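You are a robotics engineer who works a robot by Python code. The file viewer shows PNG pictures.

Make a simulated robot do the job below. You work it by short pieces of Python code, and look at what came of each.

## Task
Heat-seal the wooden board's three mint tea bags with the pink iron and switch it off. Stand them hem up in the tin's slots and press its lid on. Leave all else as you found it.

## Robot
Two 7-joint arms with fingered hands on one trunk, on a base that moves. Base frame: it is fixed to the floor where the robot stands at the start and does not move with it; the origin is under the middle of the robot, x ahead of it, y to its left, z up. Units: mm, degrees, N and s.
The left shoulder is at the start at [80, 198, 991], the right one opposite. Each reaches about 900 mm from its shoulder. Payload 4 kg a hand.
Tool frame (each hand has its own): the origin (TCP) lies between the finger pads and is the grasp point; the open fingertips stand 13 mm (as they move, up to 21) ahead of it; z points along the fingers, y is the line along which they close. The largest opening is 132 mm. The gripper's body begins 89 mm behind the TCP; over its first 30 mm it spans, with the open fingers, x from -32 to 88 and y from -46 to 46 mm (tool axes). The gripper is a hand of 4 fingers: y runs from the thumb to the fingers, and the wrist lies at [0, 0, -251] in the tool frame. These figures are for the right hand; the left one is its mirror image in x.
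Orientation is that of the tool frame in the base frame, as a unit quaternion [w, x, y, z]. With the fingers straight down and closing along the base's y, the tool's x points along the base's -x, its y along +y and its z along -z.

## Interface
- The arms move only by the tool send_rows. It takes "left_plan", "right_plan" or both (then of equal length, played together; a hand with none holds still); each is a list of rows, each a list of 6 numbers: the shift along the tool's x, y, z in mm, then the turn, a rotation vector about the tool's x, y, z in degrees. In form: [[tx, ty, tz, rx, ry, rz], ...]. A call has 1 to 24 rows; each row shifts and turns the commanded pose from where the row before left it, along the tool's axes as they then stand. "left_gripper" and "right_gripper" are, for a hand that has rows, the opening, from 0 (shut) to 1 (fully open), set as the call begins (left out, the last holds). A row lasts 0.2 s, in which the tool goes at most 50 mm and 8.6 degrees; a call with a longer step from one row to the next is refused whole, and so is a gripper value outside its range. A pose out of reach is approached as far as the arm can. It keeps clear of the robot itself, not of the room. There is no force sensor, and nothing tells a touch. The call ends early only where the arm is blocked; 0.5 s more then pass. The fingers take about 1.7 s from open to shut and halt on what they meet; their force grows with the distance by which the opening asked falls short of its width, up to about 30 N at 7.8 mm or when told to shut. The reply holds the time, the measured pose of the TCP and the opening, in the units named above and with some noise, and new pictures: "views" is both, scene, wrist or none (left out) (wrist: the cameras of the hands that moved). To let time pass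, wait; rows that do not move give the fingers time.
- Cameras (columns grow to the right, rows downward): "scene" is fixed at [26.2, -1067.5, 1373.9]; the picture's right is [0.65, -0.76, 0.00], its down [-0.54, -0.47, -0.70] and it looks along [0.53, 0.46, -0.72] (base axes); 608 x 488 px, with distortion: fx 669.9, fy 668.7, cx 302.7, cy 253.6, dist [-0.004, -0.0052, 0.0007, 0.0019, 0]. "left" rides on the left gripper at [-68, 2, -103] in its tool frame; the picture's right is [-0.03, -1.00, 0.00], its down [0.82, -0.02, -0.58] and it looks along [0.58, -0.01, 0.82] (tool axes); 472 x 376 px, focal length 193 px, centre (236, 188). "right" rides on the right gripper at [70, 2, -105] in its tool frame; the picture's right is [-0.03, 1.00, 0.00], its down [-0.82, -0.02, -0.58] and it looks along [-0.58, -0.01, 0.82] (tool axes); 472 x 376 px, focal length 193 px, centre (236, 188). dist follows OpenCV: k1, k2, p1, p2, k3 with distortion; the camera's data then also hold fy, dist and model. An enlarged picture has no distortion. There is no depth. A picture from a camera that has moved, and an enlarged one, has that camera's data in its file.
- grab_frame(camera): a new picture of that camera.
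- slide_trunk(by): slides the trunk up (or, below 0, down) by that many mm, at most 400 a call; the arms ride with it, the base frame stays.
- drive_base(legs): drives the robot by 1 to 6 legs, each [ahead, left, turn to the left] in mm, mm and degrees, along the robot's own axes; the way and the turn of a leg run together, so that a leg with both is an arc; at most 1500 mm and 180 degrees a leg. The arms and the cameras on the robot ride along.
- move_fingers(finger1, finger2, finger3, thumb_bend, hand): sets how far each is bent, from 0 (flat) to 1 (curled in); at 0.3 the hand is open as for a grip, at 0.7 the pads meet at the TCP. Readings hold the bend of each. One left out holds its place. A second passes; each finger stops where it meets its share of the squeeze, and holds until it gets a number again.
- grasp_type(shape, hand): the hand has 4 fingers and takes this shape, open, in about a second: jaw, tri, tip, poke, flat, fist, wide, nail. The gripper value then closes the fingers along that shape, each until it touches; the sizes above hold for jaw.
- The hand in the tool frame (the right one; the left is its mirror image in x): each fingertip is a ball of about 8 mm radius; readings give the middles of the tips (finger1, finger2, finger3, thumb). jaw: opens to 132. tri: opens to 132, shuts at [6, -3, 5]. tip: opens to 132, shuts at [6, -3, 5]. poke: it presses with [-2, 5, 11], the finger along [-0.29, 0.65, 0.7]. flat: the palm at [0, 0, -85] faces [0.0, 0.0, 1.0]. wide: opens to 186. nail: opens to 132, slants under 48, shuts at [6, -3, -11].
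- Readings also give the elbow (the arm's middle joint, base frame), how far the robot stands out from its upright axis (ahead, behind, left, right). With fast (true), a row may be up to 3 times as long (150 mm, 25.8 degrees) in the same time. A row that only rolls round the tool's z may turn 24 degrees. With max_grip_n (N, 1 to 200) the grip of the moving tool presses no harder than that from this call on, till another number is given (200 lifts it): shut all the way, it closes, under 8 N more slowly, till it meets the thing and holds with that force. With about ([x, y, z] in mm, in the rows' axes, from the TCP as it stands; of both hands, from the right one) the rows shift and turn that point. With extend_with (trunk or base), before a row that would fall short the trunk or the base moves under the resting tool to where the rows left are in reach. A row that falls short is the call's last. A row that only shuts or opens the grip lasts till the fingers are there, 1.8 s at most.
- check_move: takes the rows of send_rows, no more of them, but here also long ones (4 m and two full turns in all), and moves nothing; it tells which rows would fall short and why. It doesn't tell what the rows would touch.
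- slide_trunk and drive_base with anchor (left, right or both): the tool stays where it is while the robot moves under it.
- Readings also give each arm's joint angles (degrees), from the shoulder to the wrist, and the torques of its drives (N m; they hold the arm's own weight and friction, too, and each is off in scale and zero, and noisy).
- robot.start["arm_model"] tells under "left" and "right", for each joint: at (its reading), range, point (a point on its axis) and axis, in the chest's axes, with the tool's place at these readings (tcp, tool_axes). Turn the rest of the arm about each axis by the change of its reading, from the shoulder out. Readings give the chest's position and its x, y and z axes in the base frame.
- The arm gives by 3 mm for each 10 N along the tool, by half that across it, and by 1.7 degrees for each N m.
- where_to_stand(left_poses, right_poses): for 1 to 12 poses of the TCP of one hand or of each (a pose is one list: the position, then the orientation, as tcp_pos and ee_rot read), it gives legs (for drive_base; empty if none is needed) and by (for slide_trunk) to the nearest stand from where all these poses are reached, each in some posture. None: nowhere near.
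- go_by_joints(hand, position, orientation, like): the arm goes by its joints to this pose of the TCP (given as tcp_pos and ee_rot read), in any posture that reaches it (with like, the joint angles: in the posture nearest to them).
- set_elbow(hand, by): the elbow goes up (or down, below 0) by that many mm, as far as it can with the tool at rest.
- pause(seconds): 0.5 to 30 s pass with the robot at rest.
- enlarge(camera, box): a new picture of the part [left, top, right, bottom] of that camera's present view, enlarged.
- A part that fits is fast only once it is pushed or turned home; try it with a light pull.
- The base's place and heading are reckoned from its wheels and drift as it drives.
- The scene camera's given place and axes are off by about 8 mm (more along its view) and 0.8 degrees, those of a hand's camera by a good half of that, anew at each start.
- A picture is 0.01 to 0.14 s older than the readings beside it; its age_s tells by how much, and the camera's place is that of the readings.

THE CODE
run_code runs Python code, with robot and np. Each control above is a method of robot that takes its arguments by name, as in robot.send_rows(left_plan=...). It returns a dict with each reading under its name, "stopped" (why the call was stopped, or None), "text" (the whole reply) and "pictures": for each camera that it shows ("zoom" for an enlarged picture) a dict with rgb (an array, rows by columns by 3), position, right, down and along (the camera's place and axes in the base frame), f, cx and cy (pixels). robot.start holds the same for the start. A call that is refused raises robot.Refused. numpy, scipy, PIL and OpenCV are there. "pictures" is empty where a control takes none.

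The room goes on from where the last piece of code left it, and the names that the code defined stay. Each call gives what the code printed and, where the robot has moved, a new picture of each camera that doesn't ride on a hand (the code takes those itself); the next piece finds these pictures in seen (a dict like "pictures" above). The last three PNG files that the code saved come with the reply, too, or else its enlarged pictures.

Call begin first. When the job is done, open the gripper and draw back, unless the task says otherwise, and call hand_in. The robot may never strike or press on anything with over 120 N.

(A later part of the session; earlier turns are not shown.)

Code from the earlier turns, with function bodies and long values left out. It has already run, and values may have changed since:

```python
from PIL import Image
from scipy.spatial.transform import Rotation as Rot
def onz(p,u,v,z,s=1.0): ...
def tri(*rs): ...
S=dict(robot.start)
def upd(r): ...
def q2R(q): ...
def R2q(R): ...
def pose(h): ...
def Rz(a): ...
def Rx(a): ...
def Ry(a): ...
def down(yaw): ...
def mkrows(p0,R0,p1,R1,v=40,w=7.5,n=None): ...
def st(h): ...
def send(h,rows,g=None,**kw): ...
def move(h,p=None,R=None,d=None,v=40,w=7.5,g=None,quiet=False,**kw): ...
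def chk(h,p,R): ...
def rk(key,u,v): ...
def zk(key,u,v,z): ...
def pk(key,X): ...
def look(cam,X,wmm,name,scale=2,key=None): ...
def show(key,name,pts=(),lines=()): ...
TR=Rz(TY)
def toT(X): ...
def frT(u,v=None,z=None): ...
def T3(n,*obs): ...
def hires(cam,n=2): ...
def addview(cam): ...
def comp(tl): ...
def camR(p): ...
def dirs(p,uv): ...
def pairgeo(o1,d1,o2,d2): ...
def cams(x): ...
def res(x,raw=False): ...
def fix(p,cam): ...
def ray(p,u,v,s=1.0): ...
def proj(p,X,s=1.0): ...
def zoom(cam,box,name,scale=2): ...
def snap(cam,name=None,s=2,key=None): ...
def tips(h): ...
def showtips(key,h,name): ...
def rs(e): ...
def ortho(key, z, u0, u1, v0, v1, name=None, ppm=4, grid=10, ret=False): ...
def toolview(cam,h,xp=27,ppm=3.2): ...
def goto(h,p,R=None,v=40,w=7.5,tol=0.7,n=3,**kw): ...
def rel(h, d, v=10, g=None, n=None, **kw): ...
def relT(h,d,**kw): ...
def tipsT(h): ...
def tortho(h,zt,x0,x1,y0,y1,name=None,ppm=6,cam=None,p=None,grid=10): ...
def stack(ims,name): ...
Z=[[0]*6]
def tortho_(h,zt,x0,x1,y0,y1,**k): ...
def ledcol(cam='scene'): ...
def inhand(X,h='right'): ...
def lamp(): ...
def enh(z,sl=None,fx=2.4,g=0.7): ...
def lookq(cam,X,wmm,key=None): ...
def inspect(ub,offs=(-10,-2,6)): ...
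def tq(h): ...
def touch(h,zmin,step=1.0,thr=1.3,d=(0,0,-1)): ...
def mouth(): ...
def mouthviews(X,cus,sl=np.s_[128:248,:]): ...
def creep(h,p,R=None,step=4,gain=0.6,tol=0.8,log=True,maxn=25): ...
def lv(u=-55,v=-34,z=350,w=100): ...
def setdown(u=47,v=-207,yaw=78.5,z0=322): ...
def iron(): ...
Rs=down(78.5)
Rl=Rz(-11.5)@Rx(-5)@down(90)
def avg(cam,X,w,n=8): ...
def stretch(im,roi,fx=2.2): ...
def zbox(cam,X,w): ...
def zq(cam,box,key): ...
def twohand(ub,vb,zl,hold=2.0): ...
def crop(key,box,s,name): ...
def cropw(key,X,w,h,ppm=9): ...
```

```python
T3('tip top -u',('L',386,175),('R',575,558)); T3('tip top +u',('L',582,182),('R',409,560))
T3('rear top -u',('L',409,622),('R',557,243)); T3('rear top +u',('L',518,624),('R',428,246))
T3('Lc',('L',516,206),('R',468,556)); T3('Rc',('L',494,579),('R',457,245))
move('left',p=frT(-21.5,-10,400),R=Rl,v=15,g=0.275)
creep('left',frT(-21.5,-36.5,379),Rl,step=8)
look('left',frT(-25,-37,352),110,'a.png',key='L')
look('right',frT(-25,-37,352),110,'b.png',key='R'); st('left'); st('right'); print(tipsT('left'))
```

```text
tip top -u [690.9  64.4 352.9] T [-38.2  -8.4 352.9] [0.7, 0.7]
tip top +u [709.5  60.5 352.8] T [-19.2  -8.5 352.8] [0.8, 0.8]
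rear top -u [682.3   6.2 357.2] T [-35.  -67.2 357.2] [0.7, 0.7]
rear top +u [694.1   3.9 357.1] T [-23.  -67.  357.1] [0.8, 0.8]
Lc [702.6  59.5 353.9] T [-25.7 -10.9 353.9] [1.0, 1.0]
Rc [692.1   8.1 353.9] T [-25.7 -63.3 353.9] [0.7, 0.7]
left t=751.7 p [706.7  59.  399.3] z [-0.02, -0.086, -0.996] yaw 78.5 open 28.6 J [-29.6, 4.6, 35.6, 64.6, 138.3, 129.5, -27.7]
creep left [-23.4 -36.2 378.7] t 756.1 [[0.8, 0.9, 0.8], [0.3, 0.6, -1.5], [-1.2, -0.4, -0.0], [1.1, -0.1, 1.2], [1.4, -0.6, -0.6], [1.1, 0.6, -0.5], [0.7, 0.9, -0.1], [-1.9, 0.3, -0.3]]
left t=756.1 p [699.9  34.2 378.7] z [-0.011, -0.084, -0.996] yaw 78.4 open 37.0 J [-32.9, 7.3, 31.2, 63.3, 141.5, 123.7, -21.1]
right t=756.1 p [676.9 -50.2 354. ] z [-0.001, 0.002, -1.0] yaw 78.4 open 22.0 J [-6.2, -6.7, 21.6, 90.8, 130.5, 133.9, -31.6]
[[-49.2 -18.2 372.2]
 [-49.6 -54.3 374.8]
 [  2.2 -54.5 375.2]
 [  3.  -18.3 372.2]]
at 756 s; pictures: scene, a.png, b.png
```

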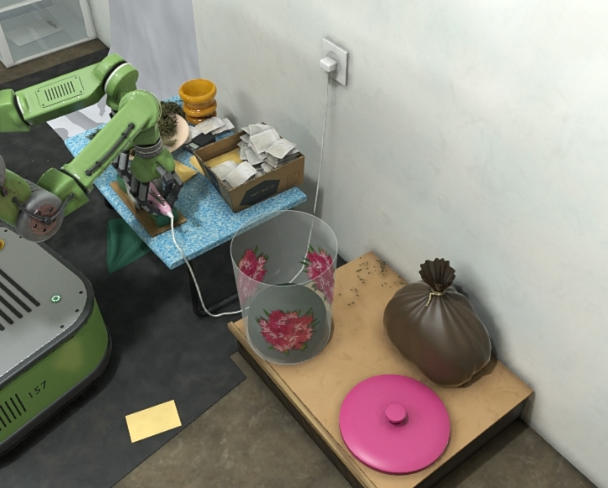

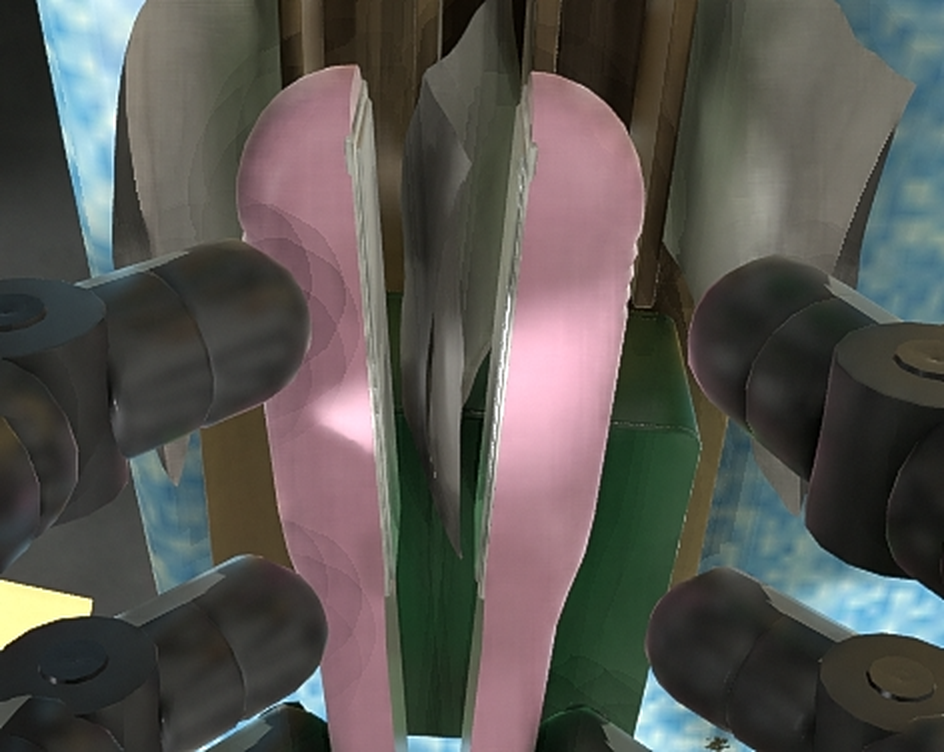

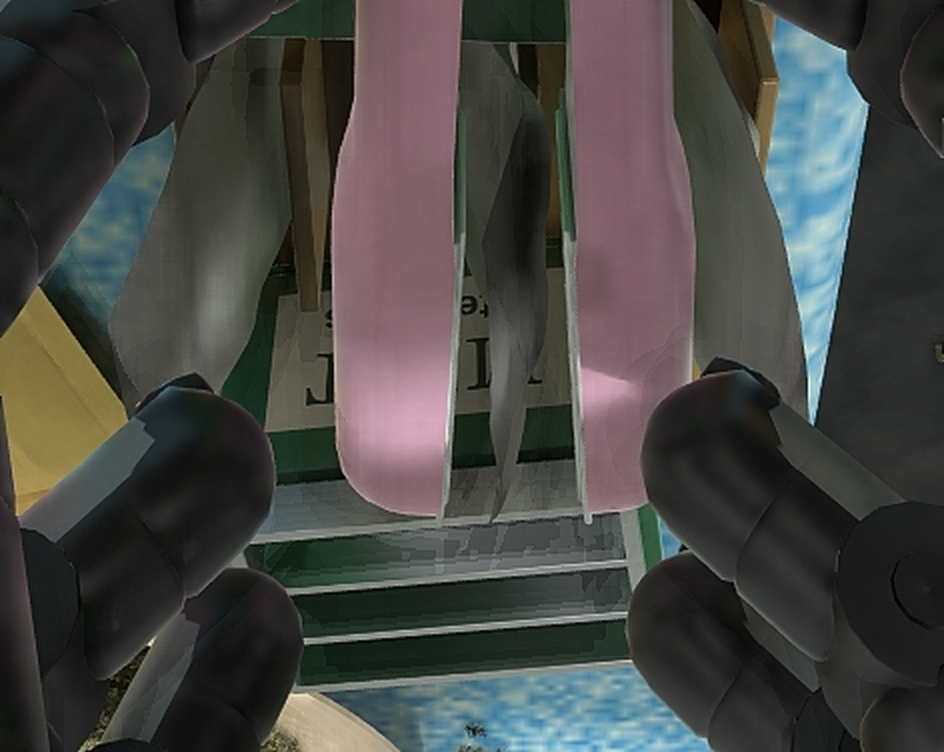

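```python
X=frT(-22.5,-37,354); br=zbox('right',X-TR@np.array([6,0,0]),90); bl=zbox('left',X+np.array([0,0,25]),90)
t0=S['time']; send('right',Z,g=0,max_grip_n=200); print('closed',S['time']-t0)
relT('right',[6.3,0,0],n=2); P=toT(pose('right')[0]); print(P,S['time']-t0)
ub=P[0]+0.4
p=pose('left')[0]; rel('left',frT(ub,P[1]+87,353.5)-p,v=8); print(toT(pose('left')[0]),S['time']-t0)
send('left',Z,g=0,max_grip_n=200); print(S['time']-t0,S['left_opening'])
upd(robot.pause(seconds=2.0))
zq('left',bl,'Lc'); zq('right',br,'Rc')
send('left',Z,g=0.28); print(S['time']-t0)
upd(robot.send_rows(left_plan=[[0,0,-14,0,0,0]]*2))
send('right',Z,g=0,max_grip_n=3.3); print(S['time']-t0); upd(robot.pause(seconds=1.0))
show('Rc','a.png'); show('Lc','b.png')
look('left',frT(-22,-37,352),110,'c.png',key='L'); st('left'); st('right')
```

```text
closed 0.6000000000000227
[ -22.9 -124.8  354.7] 1.6000000000000227
[-22.1 -38.5 354. ] 3.0
3.8999999999999773 27.5
9.0
11.299999999999955
left t=768.6 p [701.3  34.6 380.1] z [-0.012, -0.087, -0.996] yaw 78.5 open 37.7 J [-32.8, 7.0, 31.5, 63.6, 141.1, 124.3, -21.5]
right t=768.6 p [682.6 -52.8 354.8] z [-0.001, 0.002, -1.0] yaw 78.3 open 22.6 J [-5.9, -5.7, 21.4, 89.8, 130.7, 133.5, -31.7]
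at 769 s; pictures: scene, a.png, b.png, c.png
```

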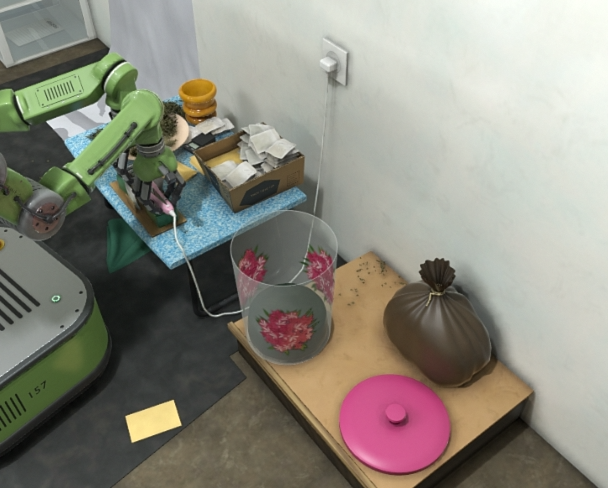

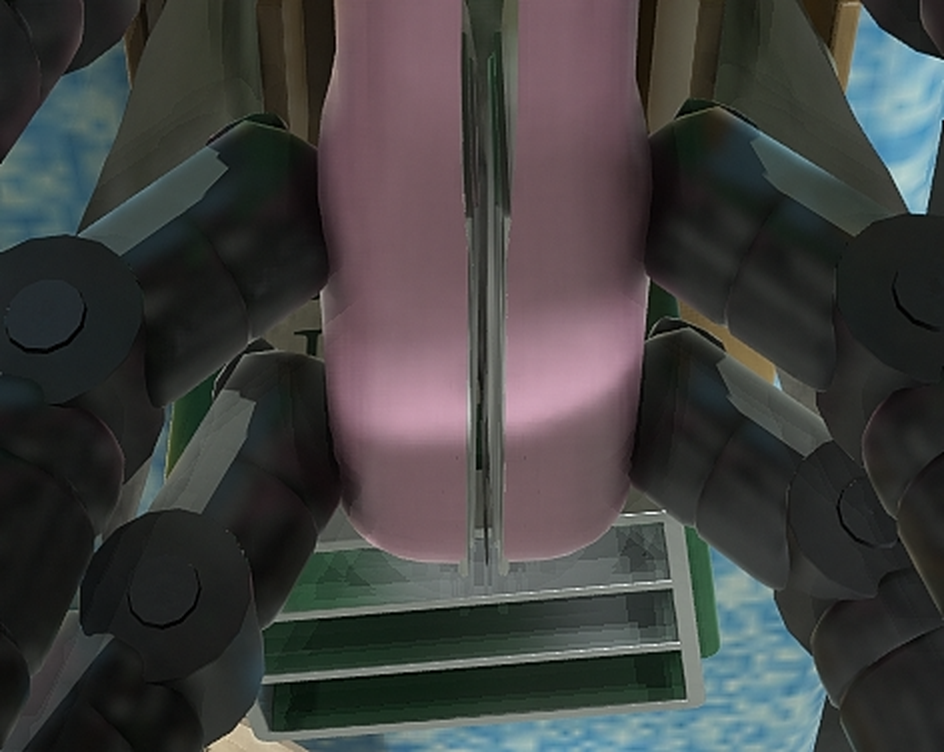

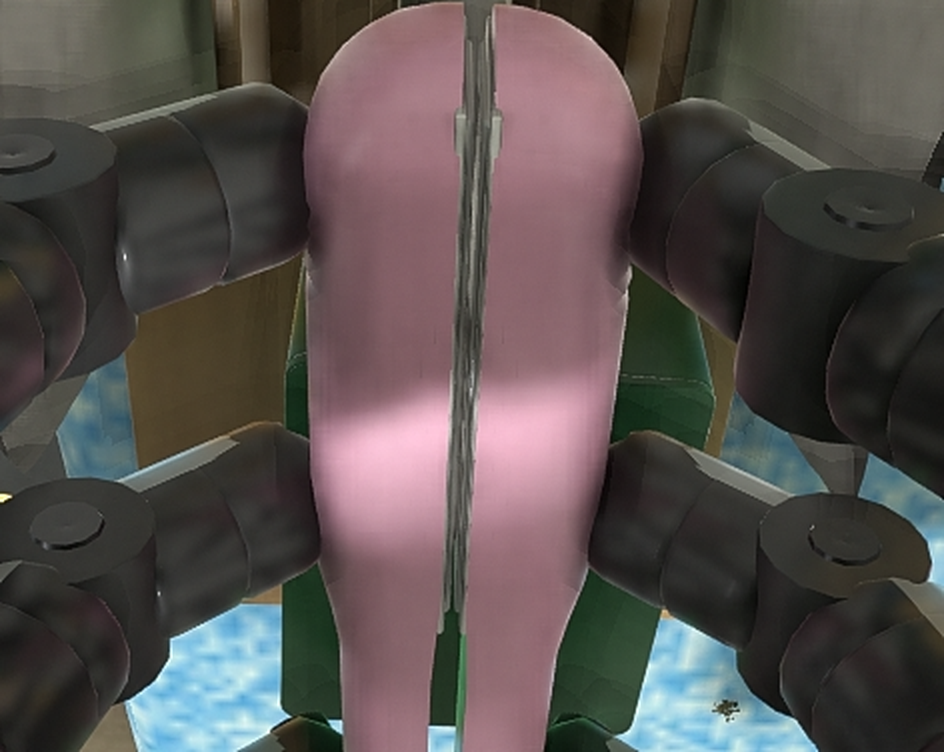

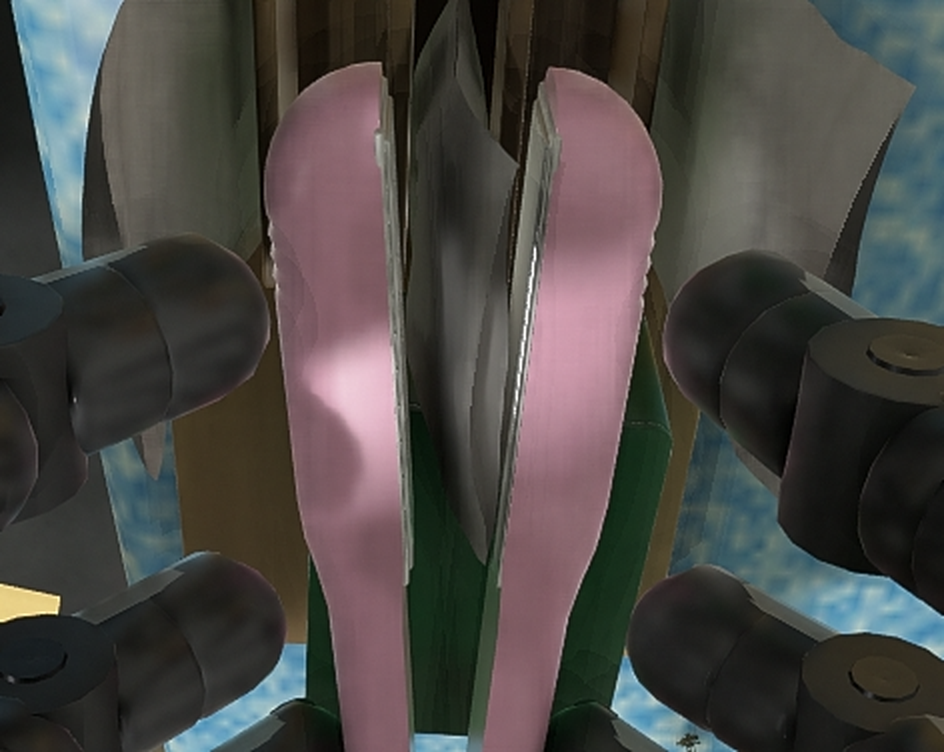

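```python
rel('left',[0,0,30],v=15)
move('left',p=frT(-20,70,440),v=25,quiet=True)
p=toT(pose('right')[0])
creep('right',frT(p[0]+1.5,p[1],390),step=5)
send('right',Z,g=0,max_grip_n=15)
move('right',p=frT(-10,-230,405),v=20)
move('left',p=frT(50,-30,420),R=down(168.5),v=25,g=0.75)
ims=[]
for cu in (-22,-14,-6):
    move('left',p=frT(cu+68,-36,395),R=down(168.5),quiet=True)
    ims.append(enh(lookq('left',frT(-20,-37,353),75),np.s_[128:248,:],2.0,0.75))
Image.fromarray(np.vstack(ims)).save('a.png')
ims=[]
for cu in (20,32,44):
    move('left',p=frT(cu+68,-26,400),R=down(168.5),quiet=True)
    ims.append(enh(lookq('left',frT(19,-26,353),75),np.s_[128:248,:],2.0,0.75))
Image.fromarray(np.vstack(ims)).save('b.png')
```

```text
creep right [ -22.  -124.4  390.2] t 776.1 [[-0.8, -0.0, -1.1], [-1.2, 0.4, -0.1], [-0.1, -0.5, 0.7], [0.3, 0.8, 0.0], [0.2, 0.8, -0.5], [-0.0, -1.0, 0.0], [-0.6, 0.1, -0.3], [-0.9, 0.5, -0.1], [-0.6, 0.4, 0.2]]
right t=778.5 p [ 676.3 -158.5  405.1] z [0.0, 0.003, -1.0] yaw 78.3 open 20.9 J [10.9, -10.9, 34.8, 88.3, 120.8, 147.0, -58.5]
left t=781.8 p [774.3  23.3 420.3] z [-0.006, 0.001, -1.0] yaw 168.6 open 97.9 J [-31.5, 30.8, 15.2, 56.1, 134.4, 128.1, 64.2]
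  POS ERR [2.1 2.2 0.4]
at 786 s; pictures: scene, a.png, b.png
```

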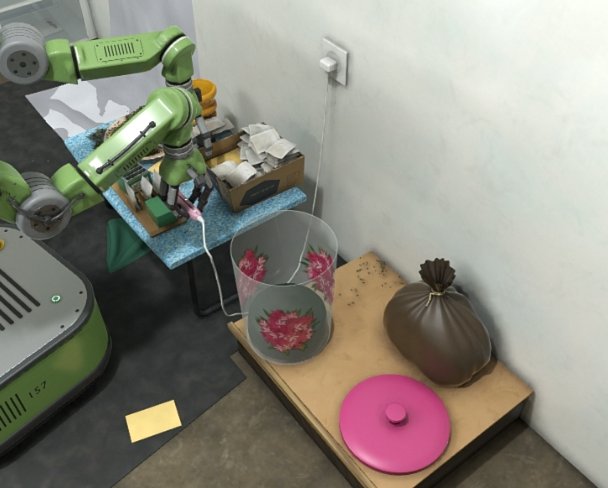

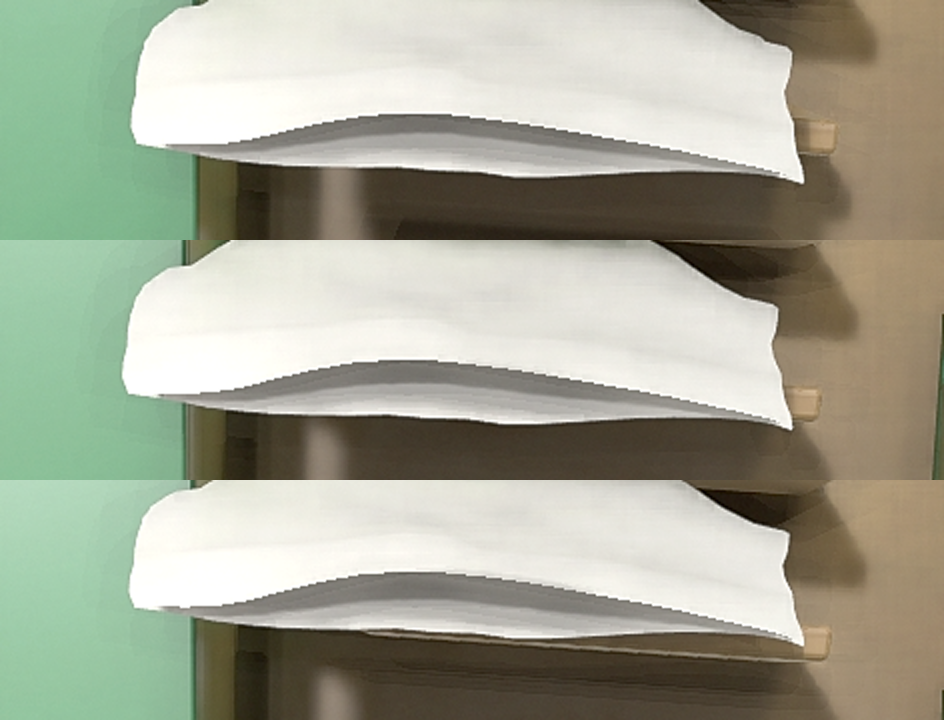

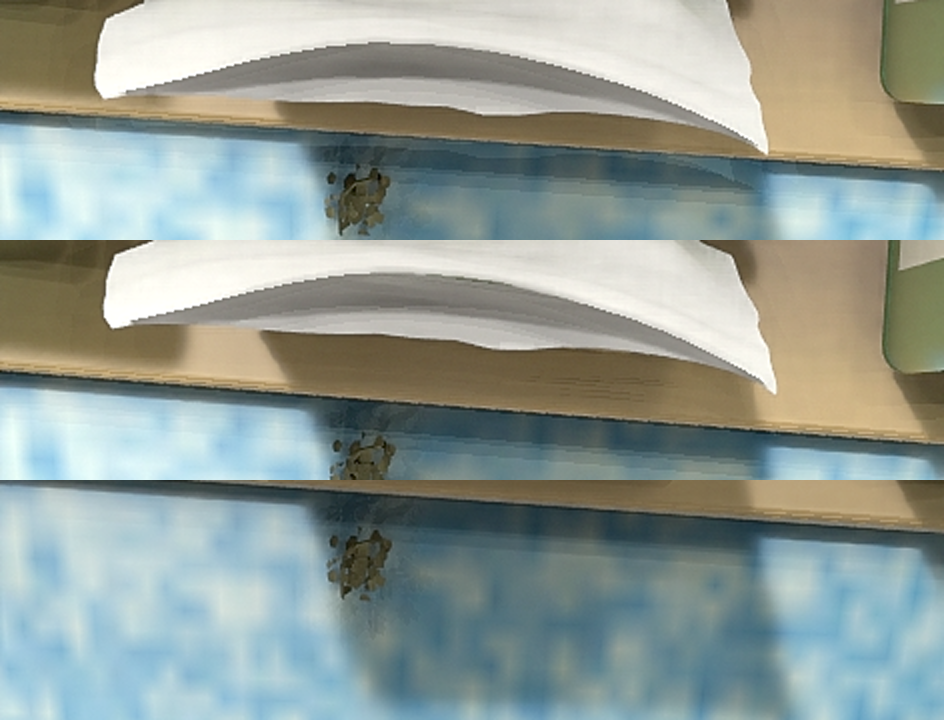

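```python
move('right',p=frT(-20,-300,420),v=20,quiet=True)
move('left',p=frT(30,-30,420),R=Rs,v=25,g=0.9,quiet=True)
ims=[]
for cu in (5,20,35,50,65):
    move('left',p=frT(cu,-70,405),R=Rs,quiet=True)
    ims.append(enh(lookq('left',frT(-20,-37,353),90),np.s_[:,185:287],2.0,0.75))
Image.fromarray(np.hstack(ims)).save('a.png')
ims=[]
for cu in (80,65,50,35,20):
    move('left',p=frT(cu,-60,405),R=Rs,quiet=True)
    ims.append(enh(lookq('left',frT(19,-26,353),90),np.s_[:,185:287],2.0,0.75))
Image.fromarray(np.hstack(ims)).save('b.png')
```

```text
at 796 s; pictures: scene, a.png, b.png
```

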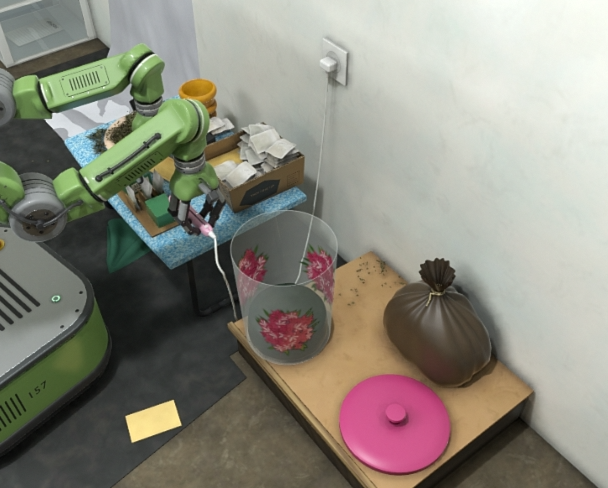

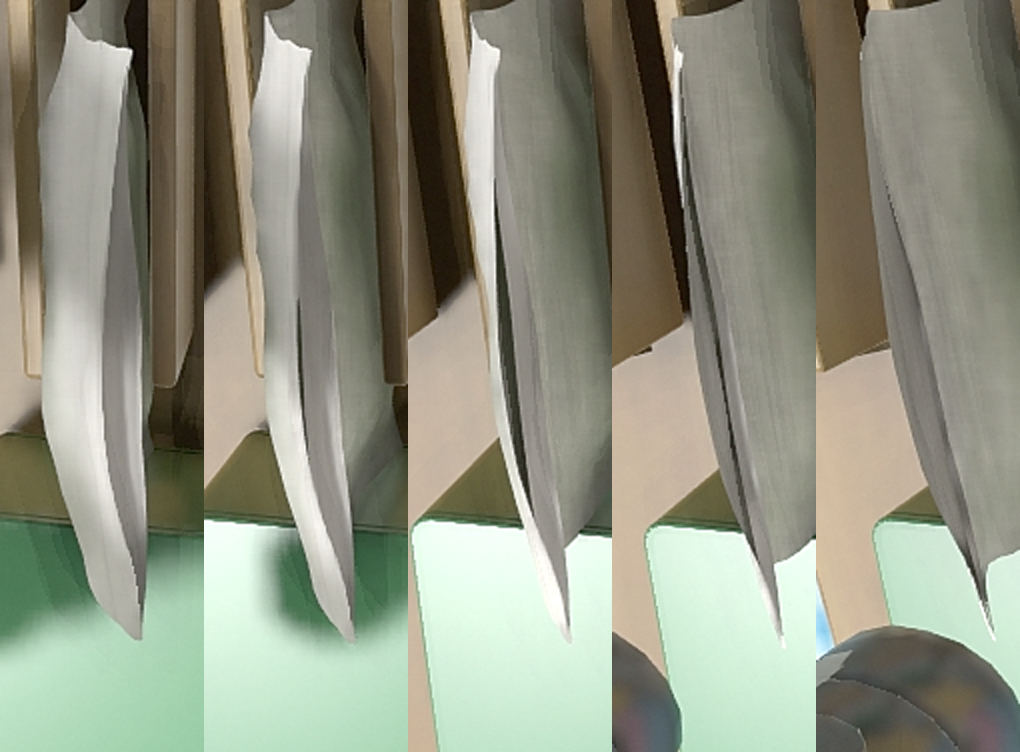

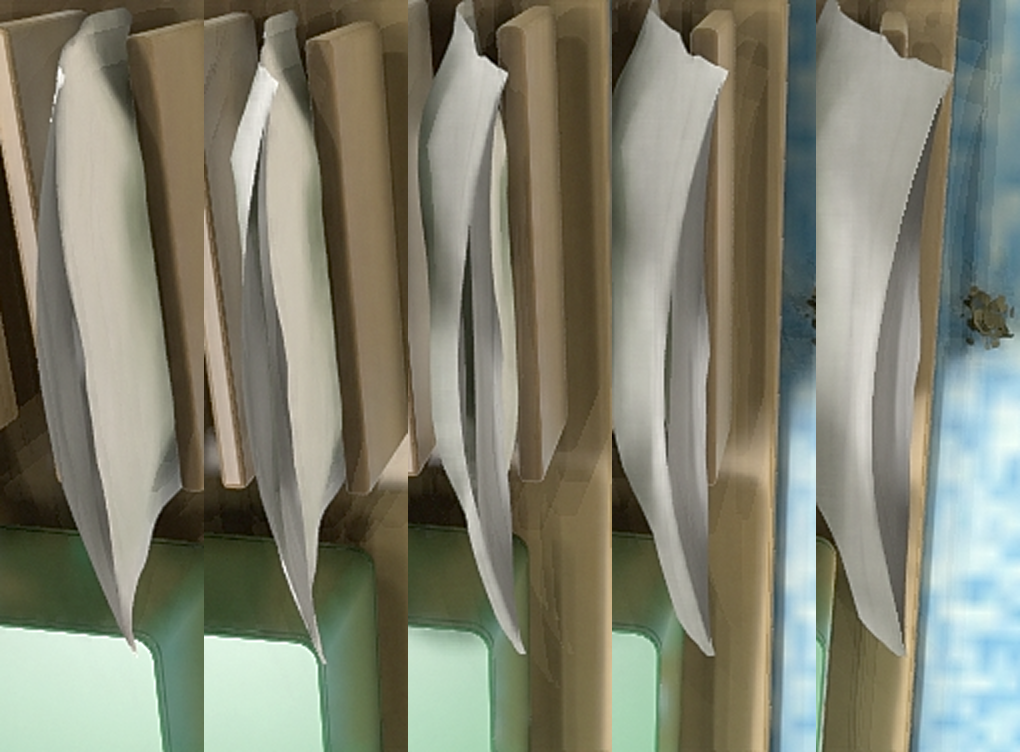

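```python
T3('b2 tip top +u',('Rc',464,575),('Lc',497,112)); T3('b2 tip top -u',('Rc',503,573),('Lc',459,112)); T3('b2 rear top',('Rc',506,220),('Lc',442,631))
show('La','a.png'); show('Ra','b.png')
move('left',p=frT(-58,45,405),R=Rs,v=25,g=0.6)
look('left',frT(-58,-30,345),100,'c.png',key='L')
```

```text
b2 tip top +u [707.4  60.3 358.2] T [-21.2  -9.1 358.2] [0.0, 0.0]
b2 tip top -u [704.   60.9 358.2] T [-24.7  -9.2 358.2] [0.5, 0.5]
b2 rear top [692.    3.9 360.5] T [-25.1 -67.4 360.5] [0.6, 0.6]
left t=798.0 p [682.8 117.  405.1] z [-0.001, 0.002, -1.0] yaw 78.6 open 75.7 J [-27.0, -6.2, 41.8, 72.4, 127.3, 138.3, -37.1]
  POS ERR [ 0.7 -3.7  0.1]
at 798 s; pictures: scene, a.png, b.png, c.png
```

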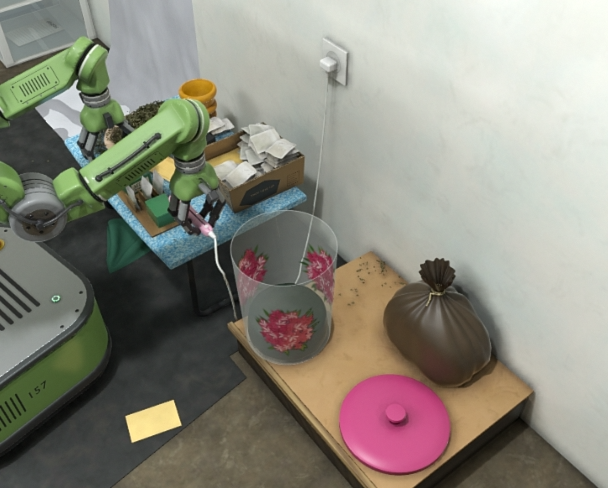

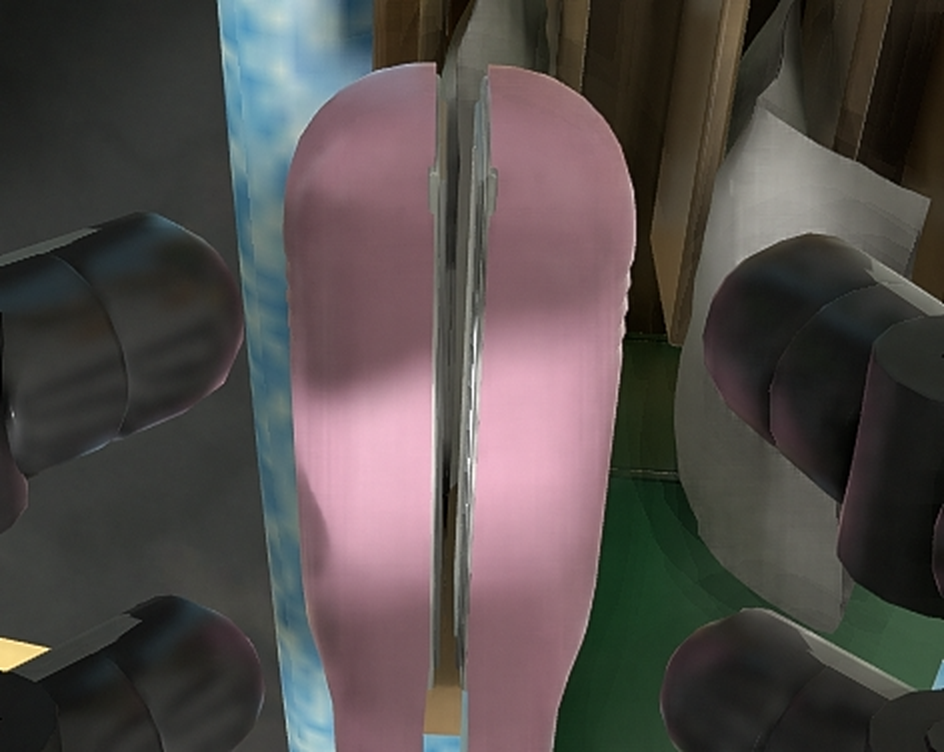

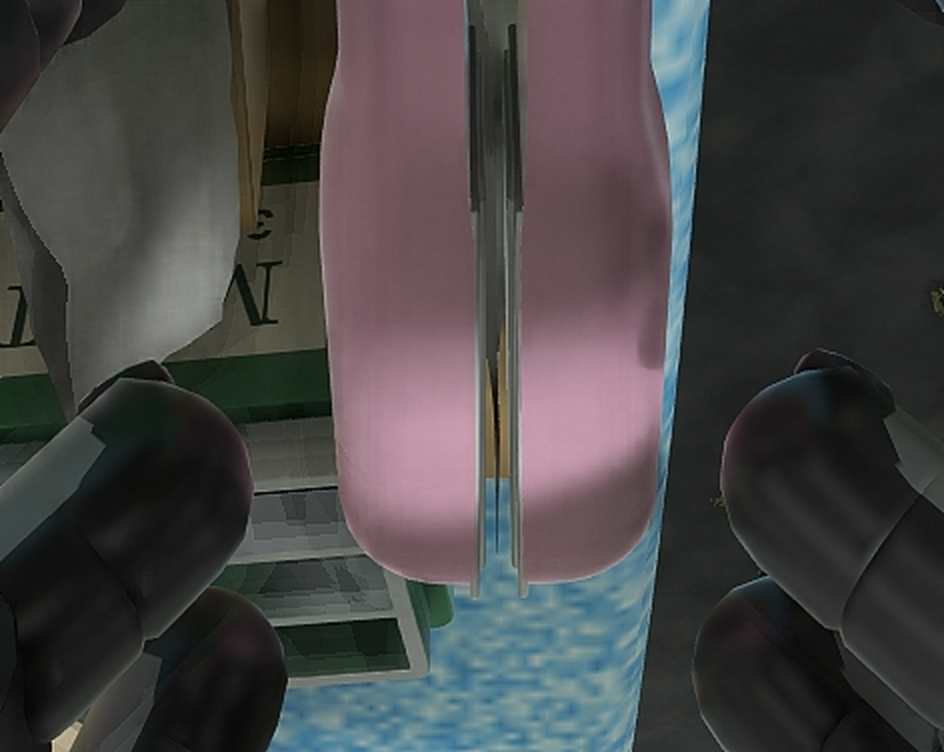

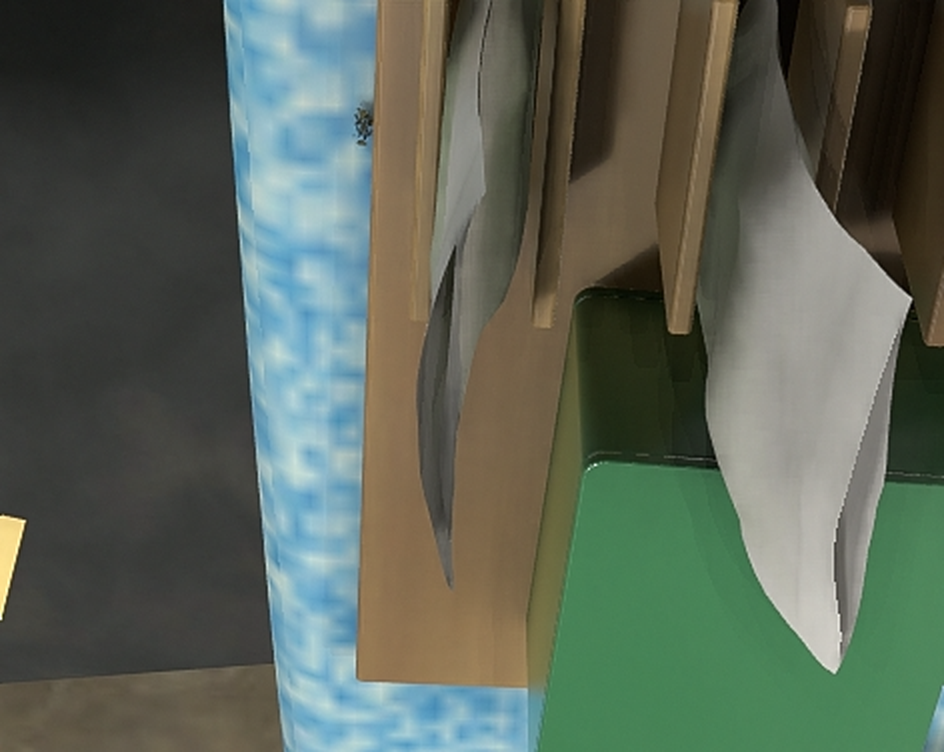

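```python
move('right',p=frT(-55,-200,400),R=Rs,v=20,quiet=True)
goto('right',frT(-60,-150,392),Rs,v=15,n=0)
send('right',Z,g=0,max_grip_n=3.3); upd(robot.pause(seconds=1.0))
creep('right',frT(-60,-117,384),Rs,step=8)
look('left',frT(-60,-32,360),110,'a.png',key='L')
look('right',frT(-60,-32,360),110,'b.png',key='R'); st('right')
```

```text
right t=801.1 p [642.7 -68.5 391.7] z [-0.001, 0.002, -1.0] yaw 78.4 open 20.9 J [-3.7, -16.6, 31.4, 96.9, 121.5, 145.9, -43.0]
   err [ 1.4  1.5 -0.3] T [ -58.9 -148.2  391.7]
creep right [ -60.6 -117.3  384. ] t 805.8 [[0.3, -1.9, 0.2], [0.1, 0.3, -1.2], [-0.7, 0.6, 0.4], [-0.6, -0.3, 0.0]]
right t=805.8 p [647.2 -37.9 384. ] z [-0.001, 0.004, -1.0] yaw 78.3 open 19.9 J [-9.0, -13.8, 28.2, 96.2, 123.7, 143.3, -35.6]
at 806 s; pictures: scene, a.png, b.png
```

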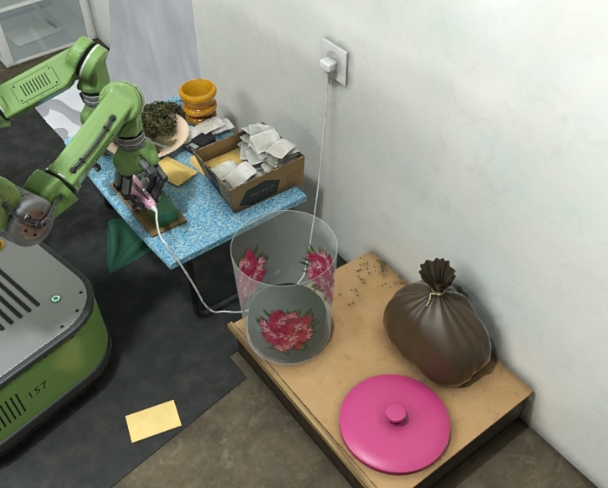

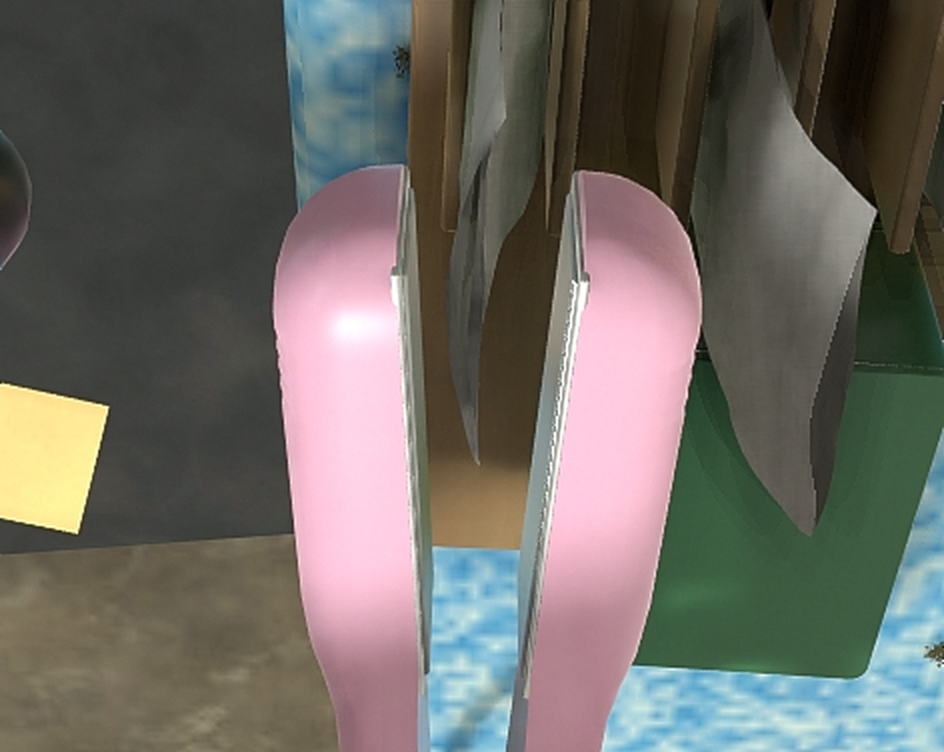

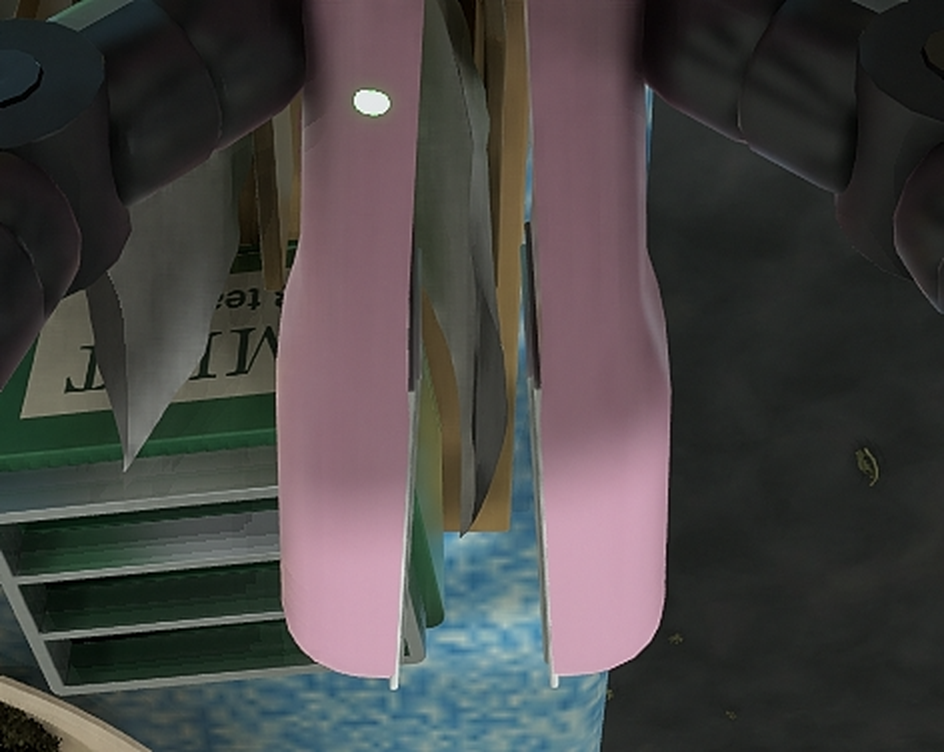

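```python
T3('tip top -u',('L',395,272),('R',555,685)); T3('tip top +u',('L',585,279),('R',394,687))
T3('rear top -u',('L',422,694),('R',536,390)); T3('rear top +u',('L',526,696),('R',412,392))
T3('Lc',('L',505,118),('R',461,540)); T3('Rc',('L',479,465),('R',473,215))
T3('b2 Lc',('L',877,210),('R',125,472))
for z in (353,355): print(toT(zk('L',479,465,z)),toT(zk('L',812,535,z)))
```

```text
tip top -u [662.9  78.6 379. ] T [-68.4  -0.1 379. ] [0.1, 0.1]
tip top +u [681.5  74.6 379.1] T [-49.5  -0.3 379.1] [0.0, 0.0]
rear top -u [654.5  21.1 384.3] T [-65.2 -58.  384.3] [0.0, 0.0]
rear top +u [666.2  18.7 384.2] T [-53.3 -58.1 384.2] [0.0, 0.0]
Lc [674.   79.6 356.4] T [-57.8   3.1 356.4] [0.1, 0.1]
Rc [661.1  25.9 353.7] T [-59.7 -52.1 353.7] [0.3, 0.3]
b2 Lc [713.2  58.8 354.5] T [-15.3  -9.4 354.5] [0.0, 0.0]
[-59.4 -52.8 353. ] [-15.7 -64.1 353. ]
[-59.4 -50.8 355. ] [-16.2 -62.  355. ]
at 806 s; pictures: none, as the robot has not moved
```

```python
Rt=TR@Rot.from_euler('x',3,degrees=True).as_matrix()@TR.T@Rs
goto('left',frT(-58,55,405),Rs,v=20,n=0)
goto('right',frT(-61,-111.6,382),Rt,v=10,w=1.5,n=1)
creep('right',frT(-61,-111.6,353.5),Rt,step=3.5)
look('left',frT(-60,-24,352),100,'a.png',key='L')
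look('right',frT(-60,-24,352),100,'b.png',key='R'); st('right')
```

```text
left t=806.7 p [684.7 130.2 403.8] z [0.003, -0.003, -1.0] yaw 78.7 open 78.3 J [-25.3, -7.1, 41.9, 73.2, 127.9, 137.7, -38.4]
   err [ 0.6 -0.3 -1.2] T [-57.4  54.9 403.8]
right t=808.3 p [648.9 -31.  382.1] z [0.01, 0.047, -0.999] yaw 78.5 open 20.3 J [-8.2, -13.7, 26.7, 97.6, 127.7, 141.2, -34.1]
   err [0.9 1.2 0.1] T [ -60.3 -110.2  382.1]
creep right [ -60.7 -111.4  353.8] t 815.3 [[-1.8, -0.0, 1.4], [-0.5, -0.0, -1.5], [0.1, -1.0, 0.7], [-1.8, -0.0, 0.2], [0.5, -0.4, 1.8], [0.3, -0.8, -0.8], [1.4, -1.2, -1.2], [-0.4, 0.9, -1.2], [-0.9, 0.1, 0.6], [0.3, 0.2, 0.3]]
right t=815.3 p [648.3 -32.1 353.8] z [0.008, 0.05, -0.999] yaw 78.7 open 21.1 J [-7.8, -12.0, 21.7, 96.4, 134.0, 133.0, -29.1]
at 815 s; pictures: scene, a.png, b.png
```

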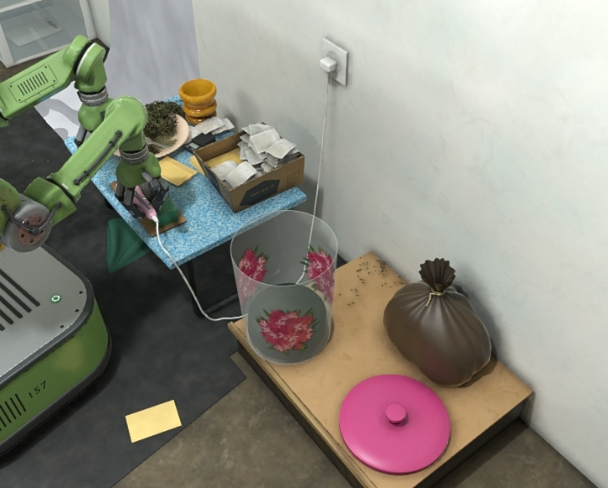

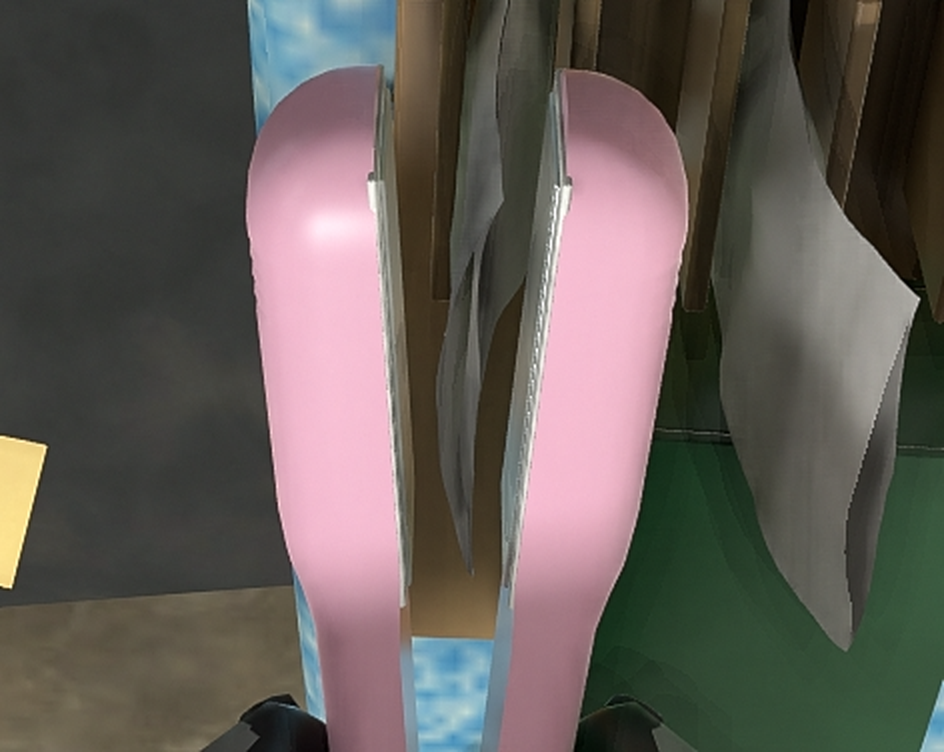

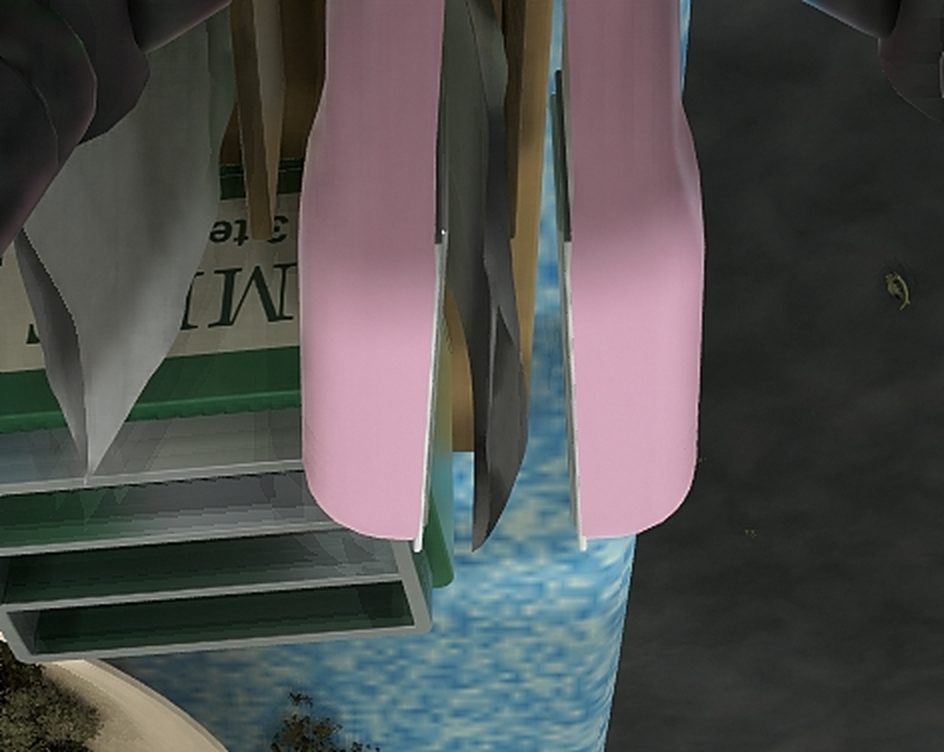

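```python
T3('tip top -u',('L',372,177),('R',583,548)); T3('tip top +u',('L',568,181),('R',417,550))
T3('rear top -u',('L',402,606),('R',568,241)); T3('rear top +u',('L',511,607),('R',439,243))
T3('Lc',('L',503,203),('R',474,552)); T3('Rc',('L',472,576),('R',485,250))
move('left',p=frT(-61,5,402),R=Rl,v=15,g=0.275)
creep('left',frT(-60.5,-23.5,381),Rl,step=8)
look('left',frT(-60,-24,352),110,'a.png',key='L'); st('left'); st('right'); print(tipsT('left'))
```

```text
tip top -u [660.9  83.9 354.9] T [-71.5   4.8 354.9] [0.6, 0.6]
tip top +u [679.5  80.2 354.8] T [-52.5   4.8 354.8] [0.5, 0.5]
rear top -u [652.3  25.8 356.9] T [-68.3 -53.9 356.9] [0.5, 0.5]
rear top +u [664.2  23.5 356.7] T [-56.2 -53.8 356.7] [0.5, 0.5]
Lc [672.9  79.7 356.2] T [-58.9   3.  356.2] [0.7, 0.7]
Rc [660.5  27.5 355.2] T [-60.6 -50.6 355.2] [0.5, 0.5]
left t=816.6 p [670.8  81.9 399.8] z [-0.017, -0.083, -0.996] yaw 78.2 open 32.5 J [-29.5, -4.5, 38.3, 74.1, 134.3, 135.1, -31.4]
creep left [-60.1 -22.9 381.2] t 820.2 [[-0.8, -0.3, 2.3], [0.1, -0.8, 0.7], [0.0, -0.8, 0.1], [-0.2, 1.4, 1.1], [0.4, 0.6, 0.2]]
left t=820.2 p [666.5  54.5 381.2] z [-0.014, -0.087, -0.996] yaw 78.8 open 36.7 J [-32.8, -1.2, 33.3, 72.9, 138.5, 128.8, -23.7]
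right t=820.2 p [648.3 -32.2 353.8] z [0.008, 0.05, -0.999] yaw 78.7 open 20.7 J [-7.8, -12.1, 21.7, 96.4, 134.0, 133.0, -29.1]
[[-85.9  -5.1 373.9]
 [-86.  -41.6 378.1]
 [-34.8 -41.3 377.8]
 [-34.2  -5.4 374.2]]
at 820 s; pictures: scene, a.png
```

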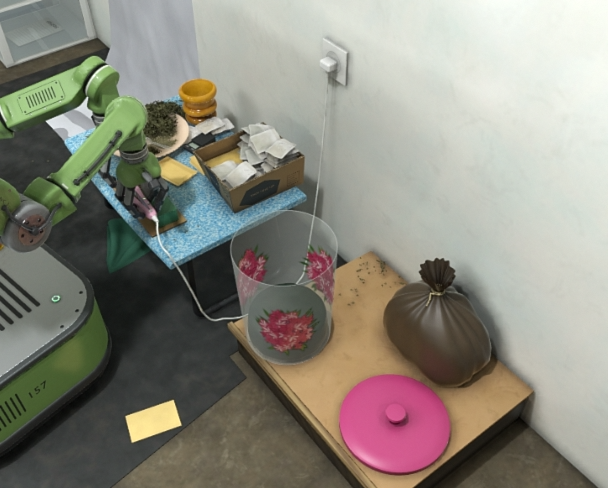

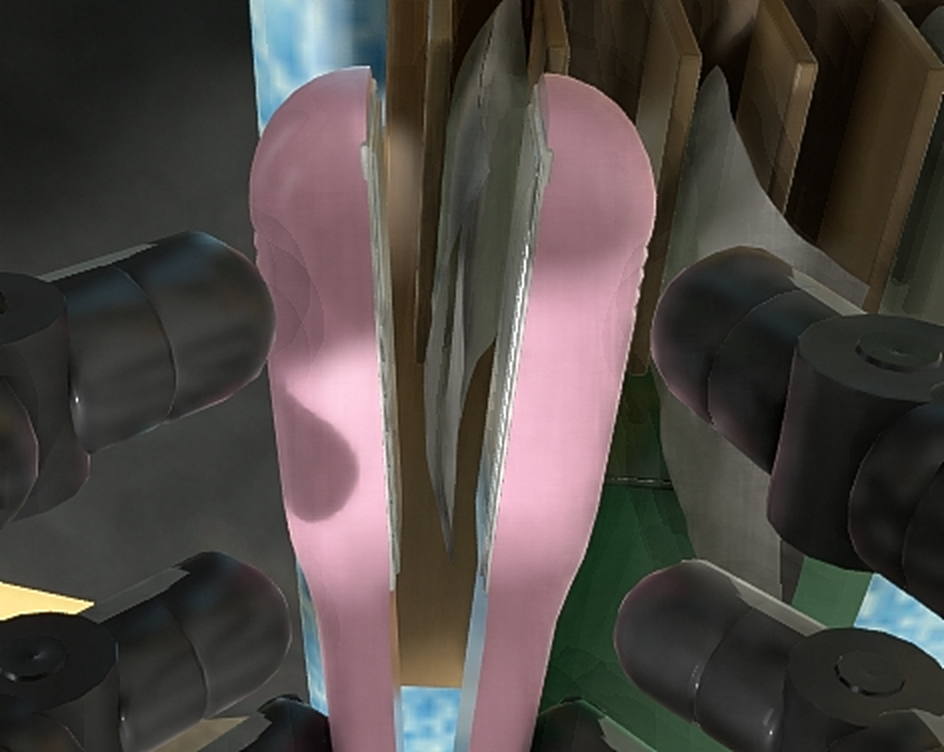

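```python
relT('right',[0,1.3,0],n=1); P=toT(pose('right')[0]); print(P)
ub=P[0]-1.4; vb=P[1]+87
X=frT(ub,vb,355); br=zbox('right',X,90); bl=zbox('left',X+np.array([0,0,26]),90)
t0=S['time']; send('right',Z,g=0,max_grip_n=200); print('closed',S['time']-t0)
p=pose('left')[0]; rel('left',frT(ub,vb,355.5)-p,v=9); print(toT(pose('left')[0]),S['time']-t0)
send('left',Z,g=0,max_grip_n=200); print(S['time']-t0,S['left_opening'])
upd(robot.pause(seconds=1.0))
zq('left',bl,'Lc'); zq('right',br,'Rc')
send('left',Z,g=0.3); print(S['time']-t0)
upd(robot.send_rows(left_plan=[[0,0,-14,0,0,0]]*2))
send('right',Z,g=0,max_grip_n=3.3); print(S['time']-t0); upd(robot.pause(seconds=1.0))
show('Rc','a.png'); show('Lc','b.png')
look('left',frT(-60,-24,352),110,'c.png',key='L'); st('left'); st('right')
```

```text
[ -59.8 -109.9  353.4]
closed 0.7000000000000455
[-61.5 -21.9 355.5] 2.1000000000000227
3.2000000000000455 27.8
7.7000000000000455
9.700000000000045
left t=831.6 p [666.6  57.6 382.5] z [-0.013, -0.088, -0.996] yaw 78.7 open 40.5 J [-32.5, -1.7, 33.7, 73.3, 138.2, 129.4, -24.3]
right t=831.6 p [648.5 -31.2 353.9] z [0.007, 0.052, -0.999] yaw 78.7 open 21.3 J [-8.1, -11.8, 21.6, 96.2, 134.1, 132.8, -28.7]
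at 832 s; pictures: scene, a.png, b.png, c.png
```

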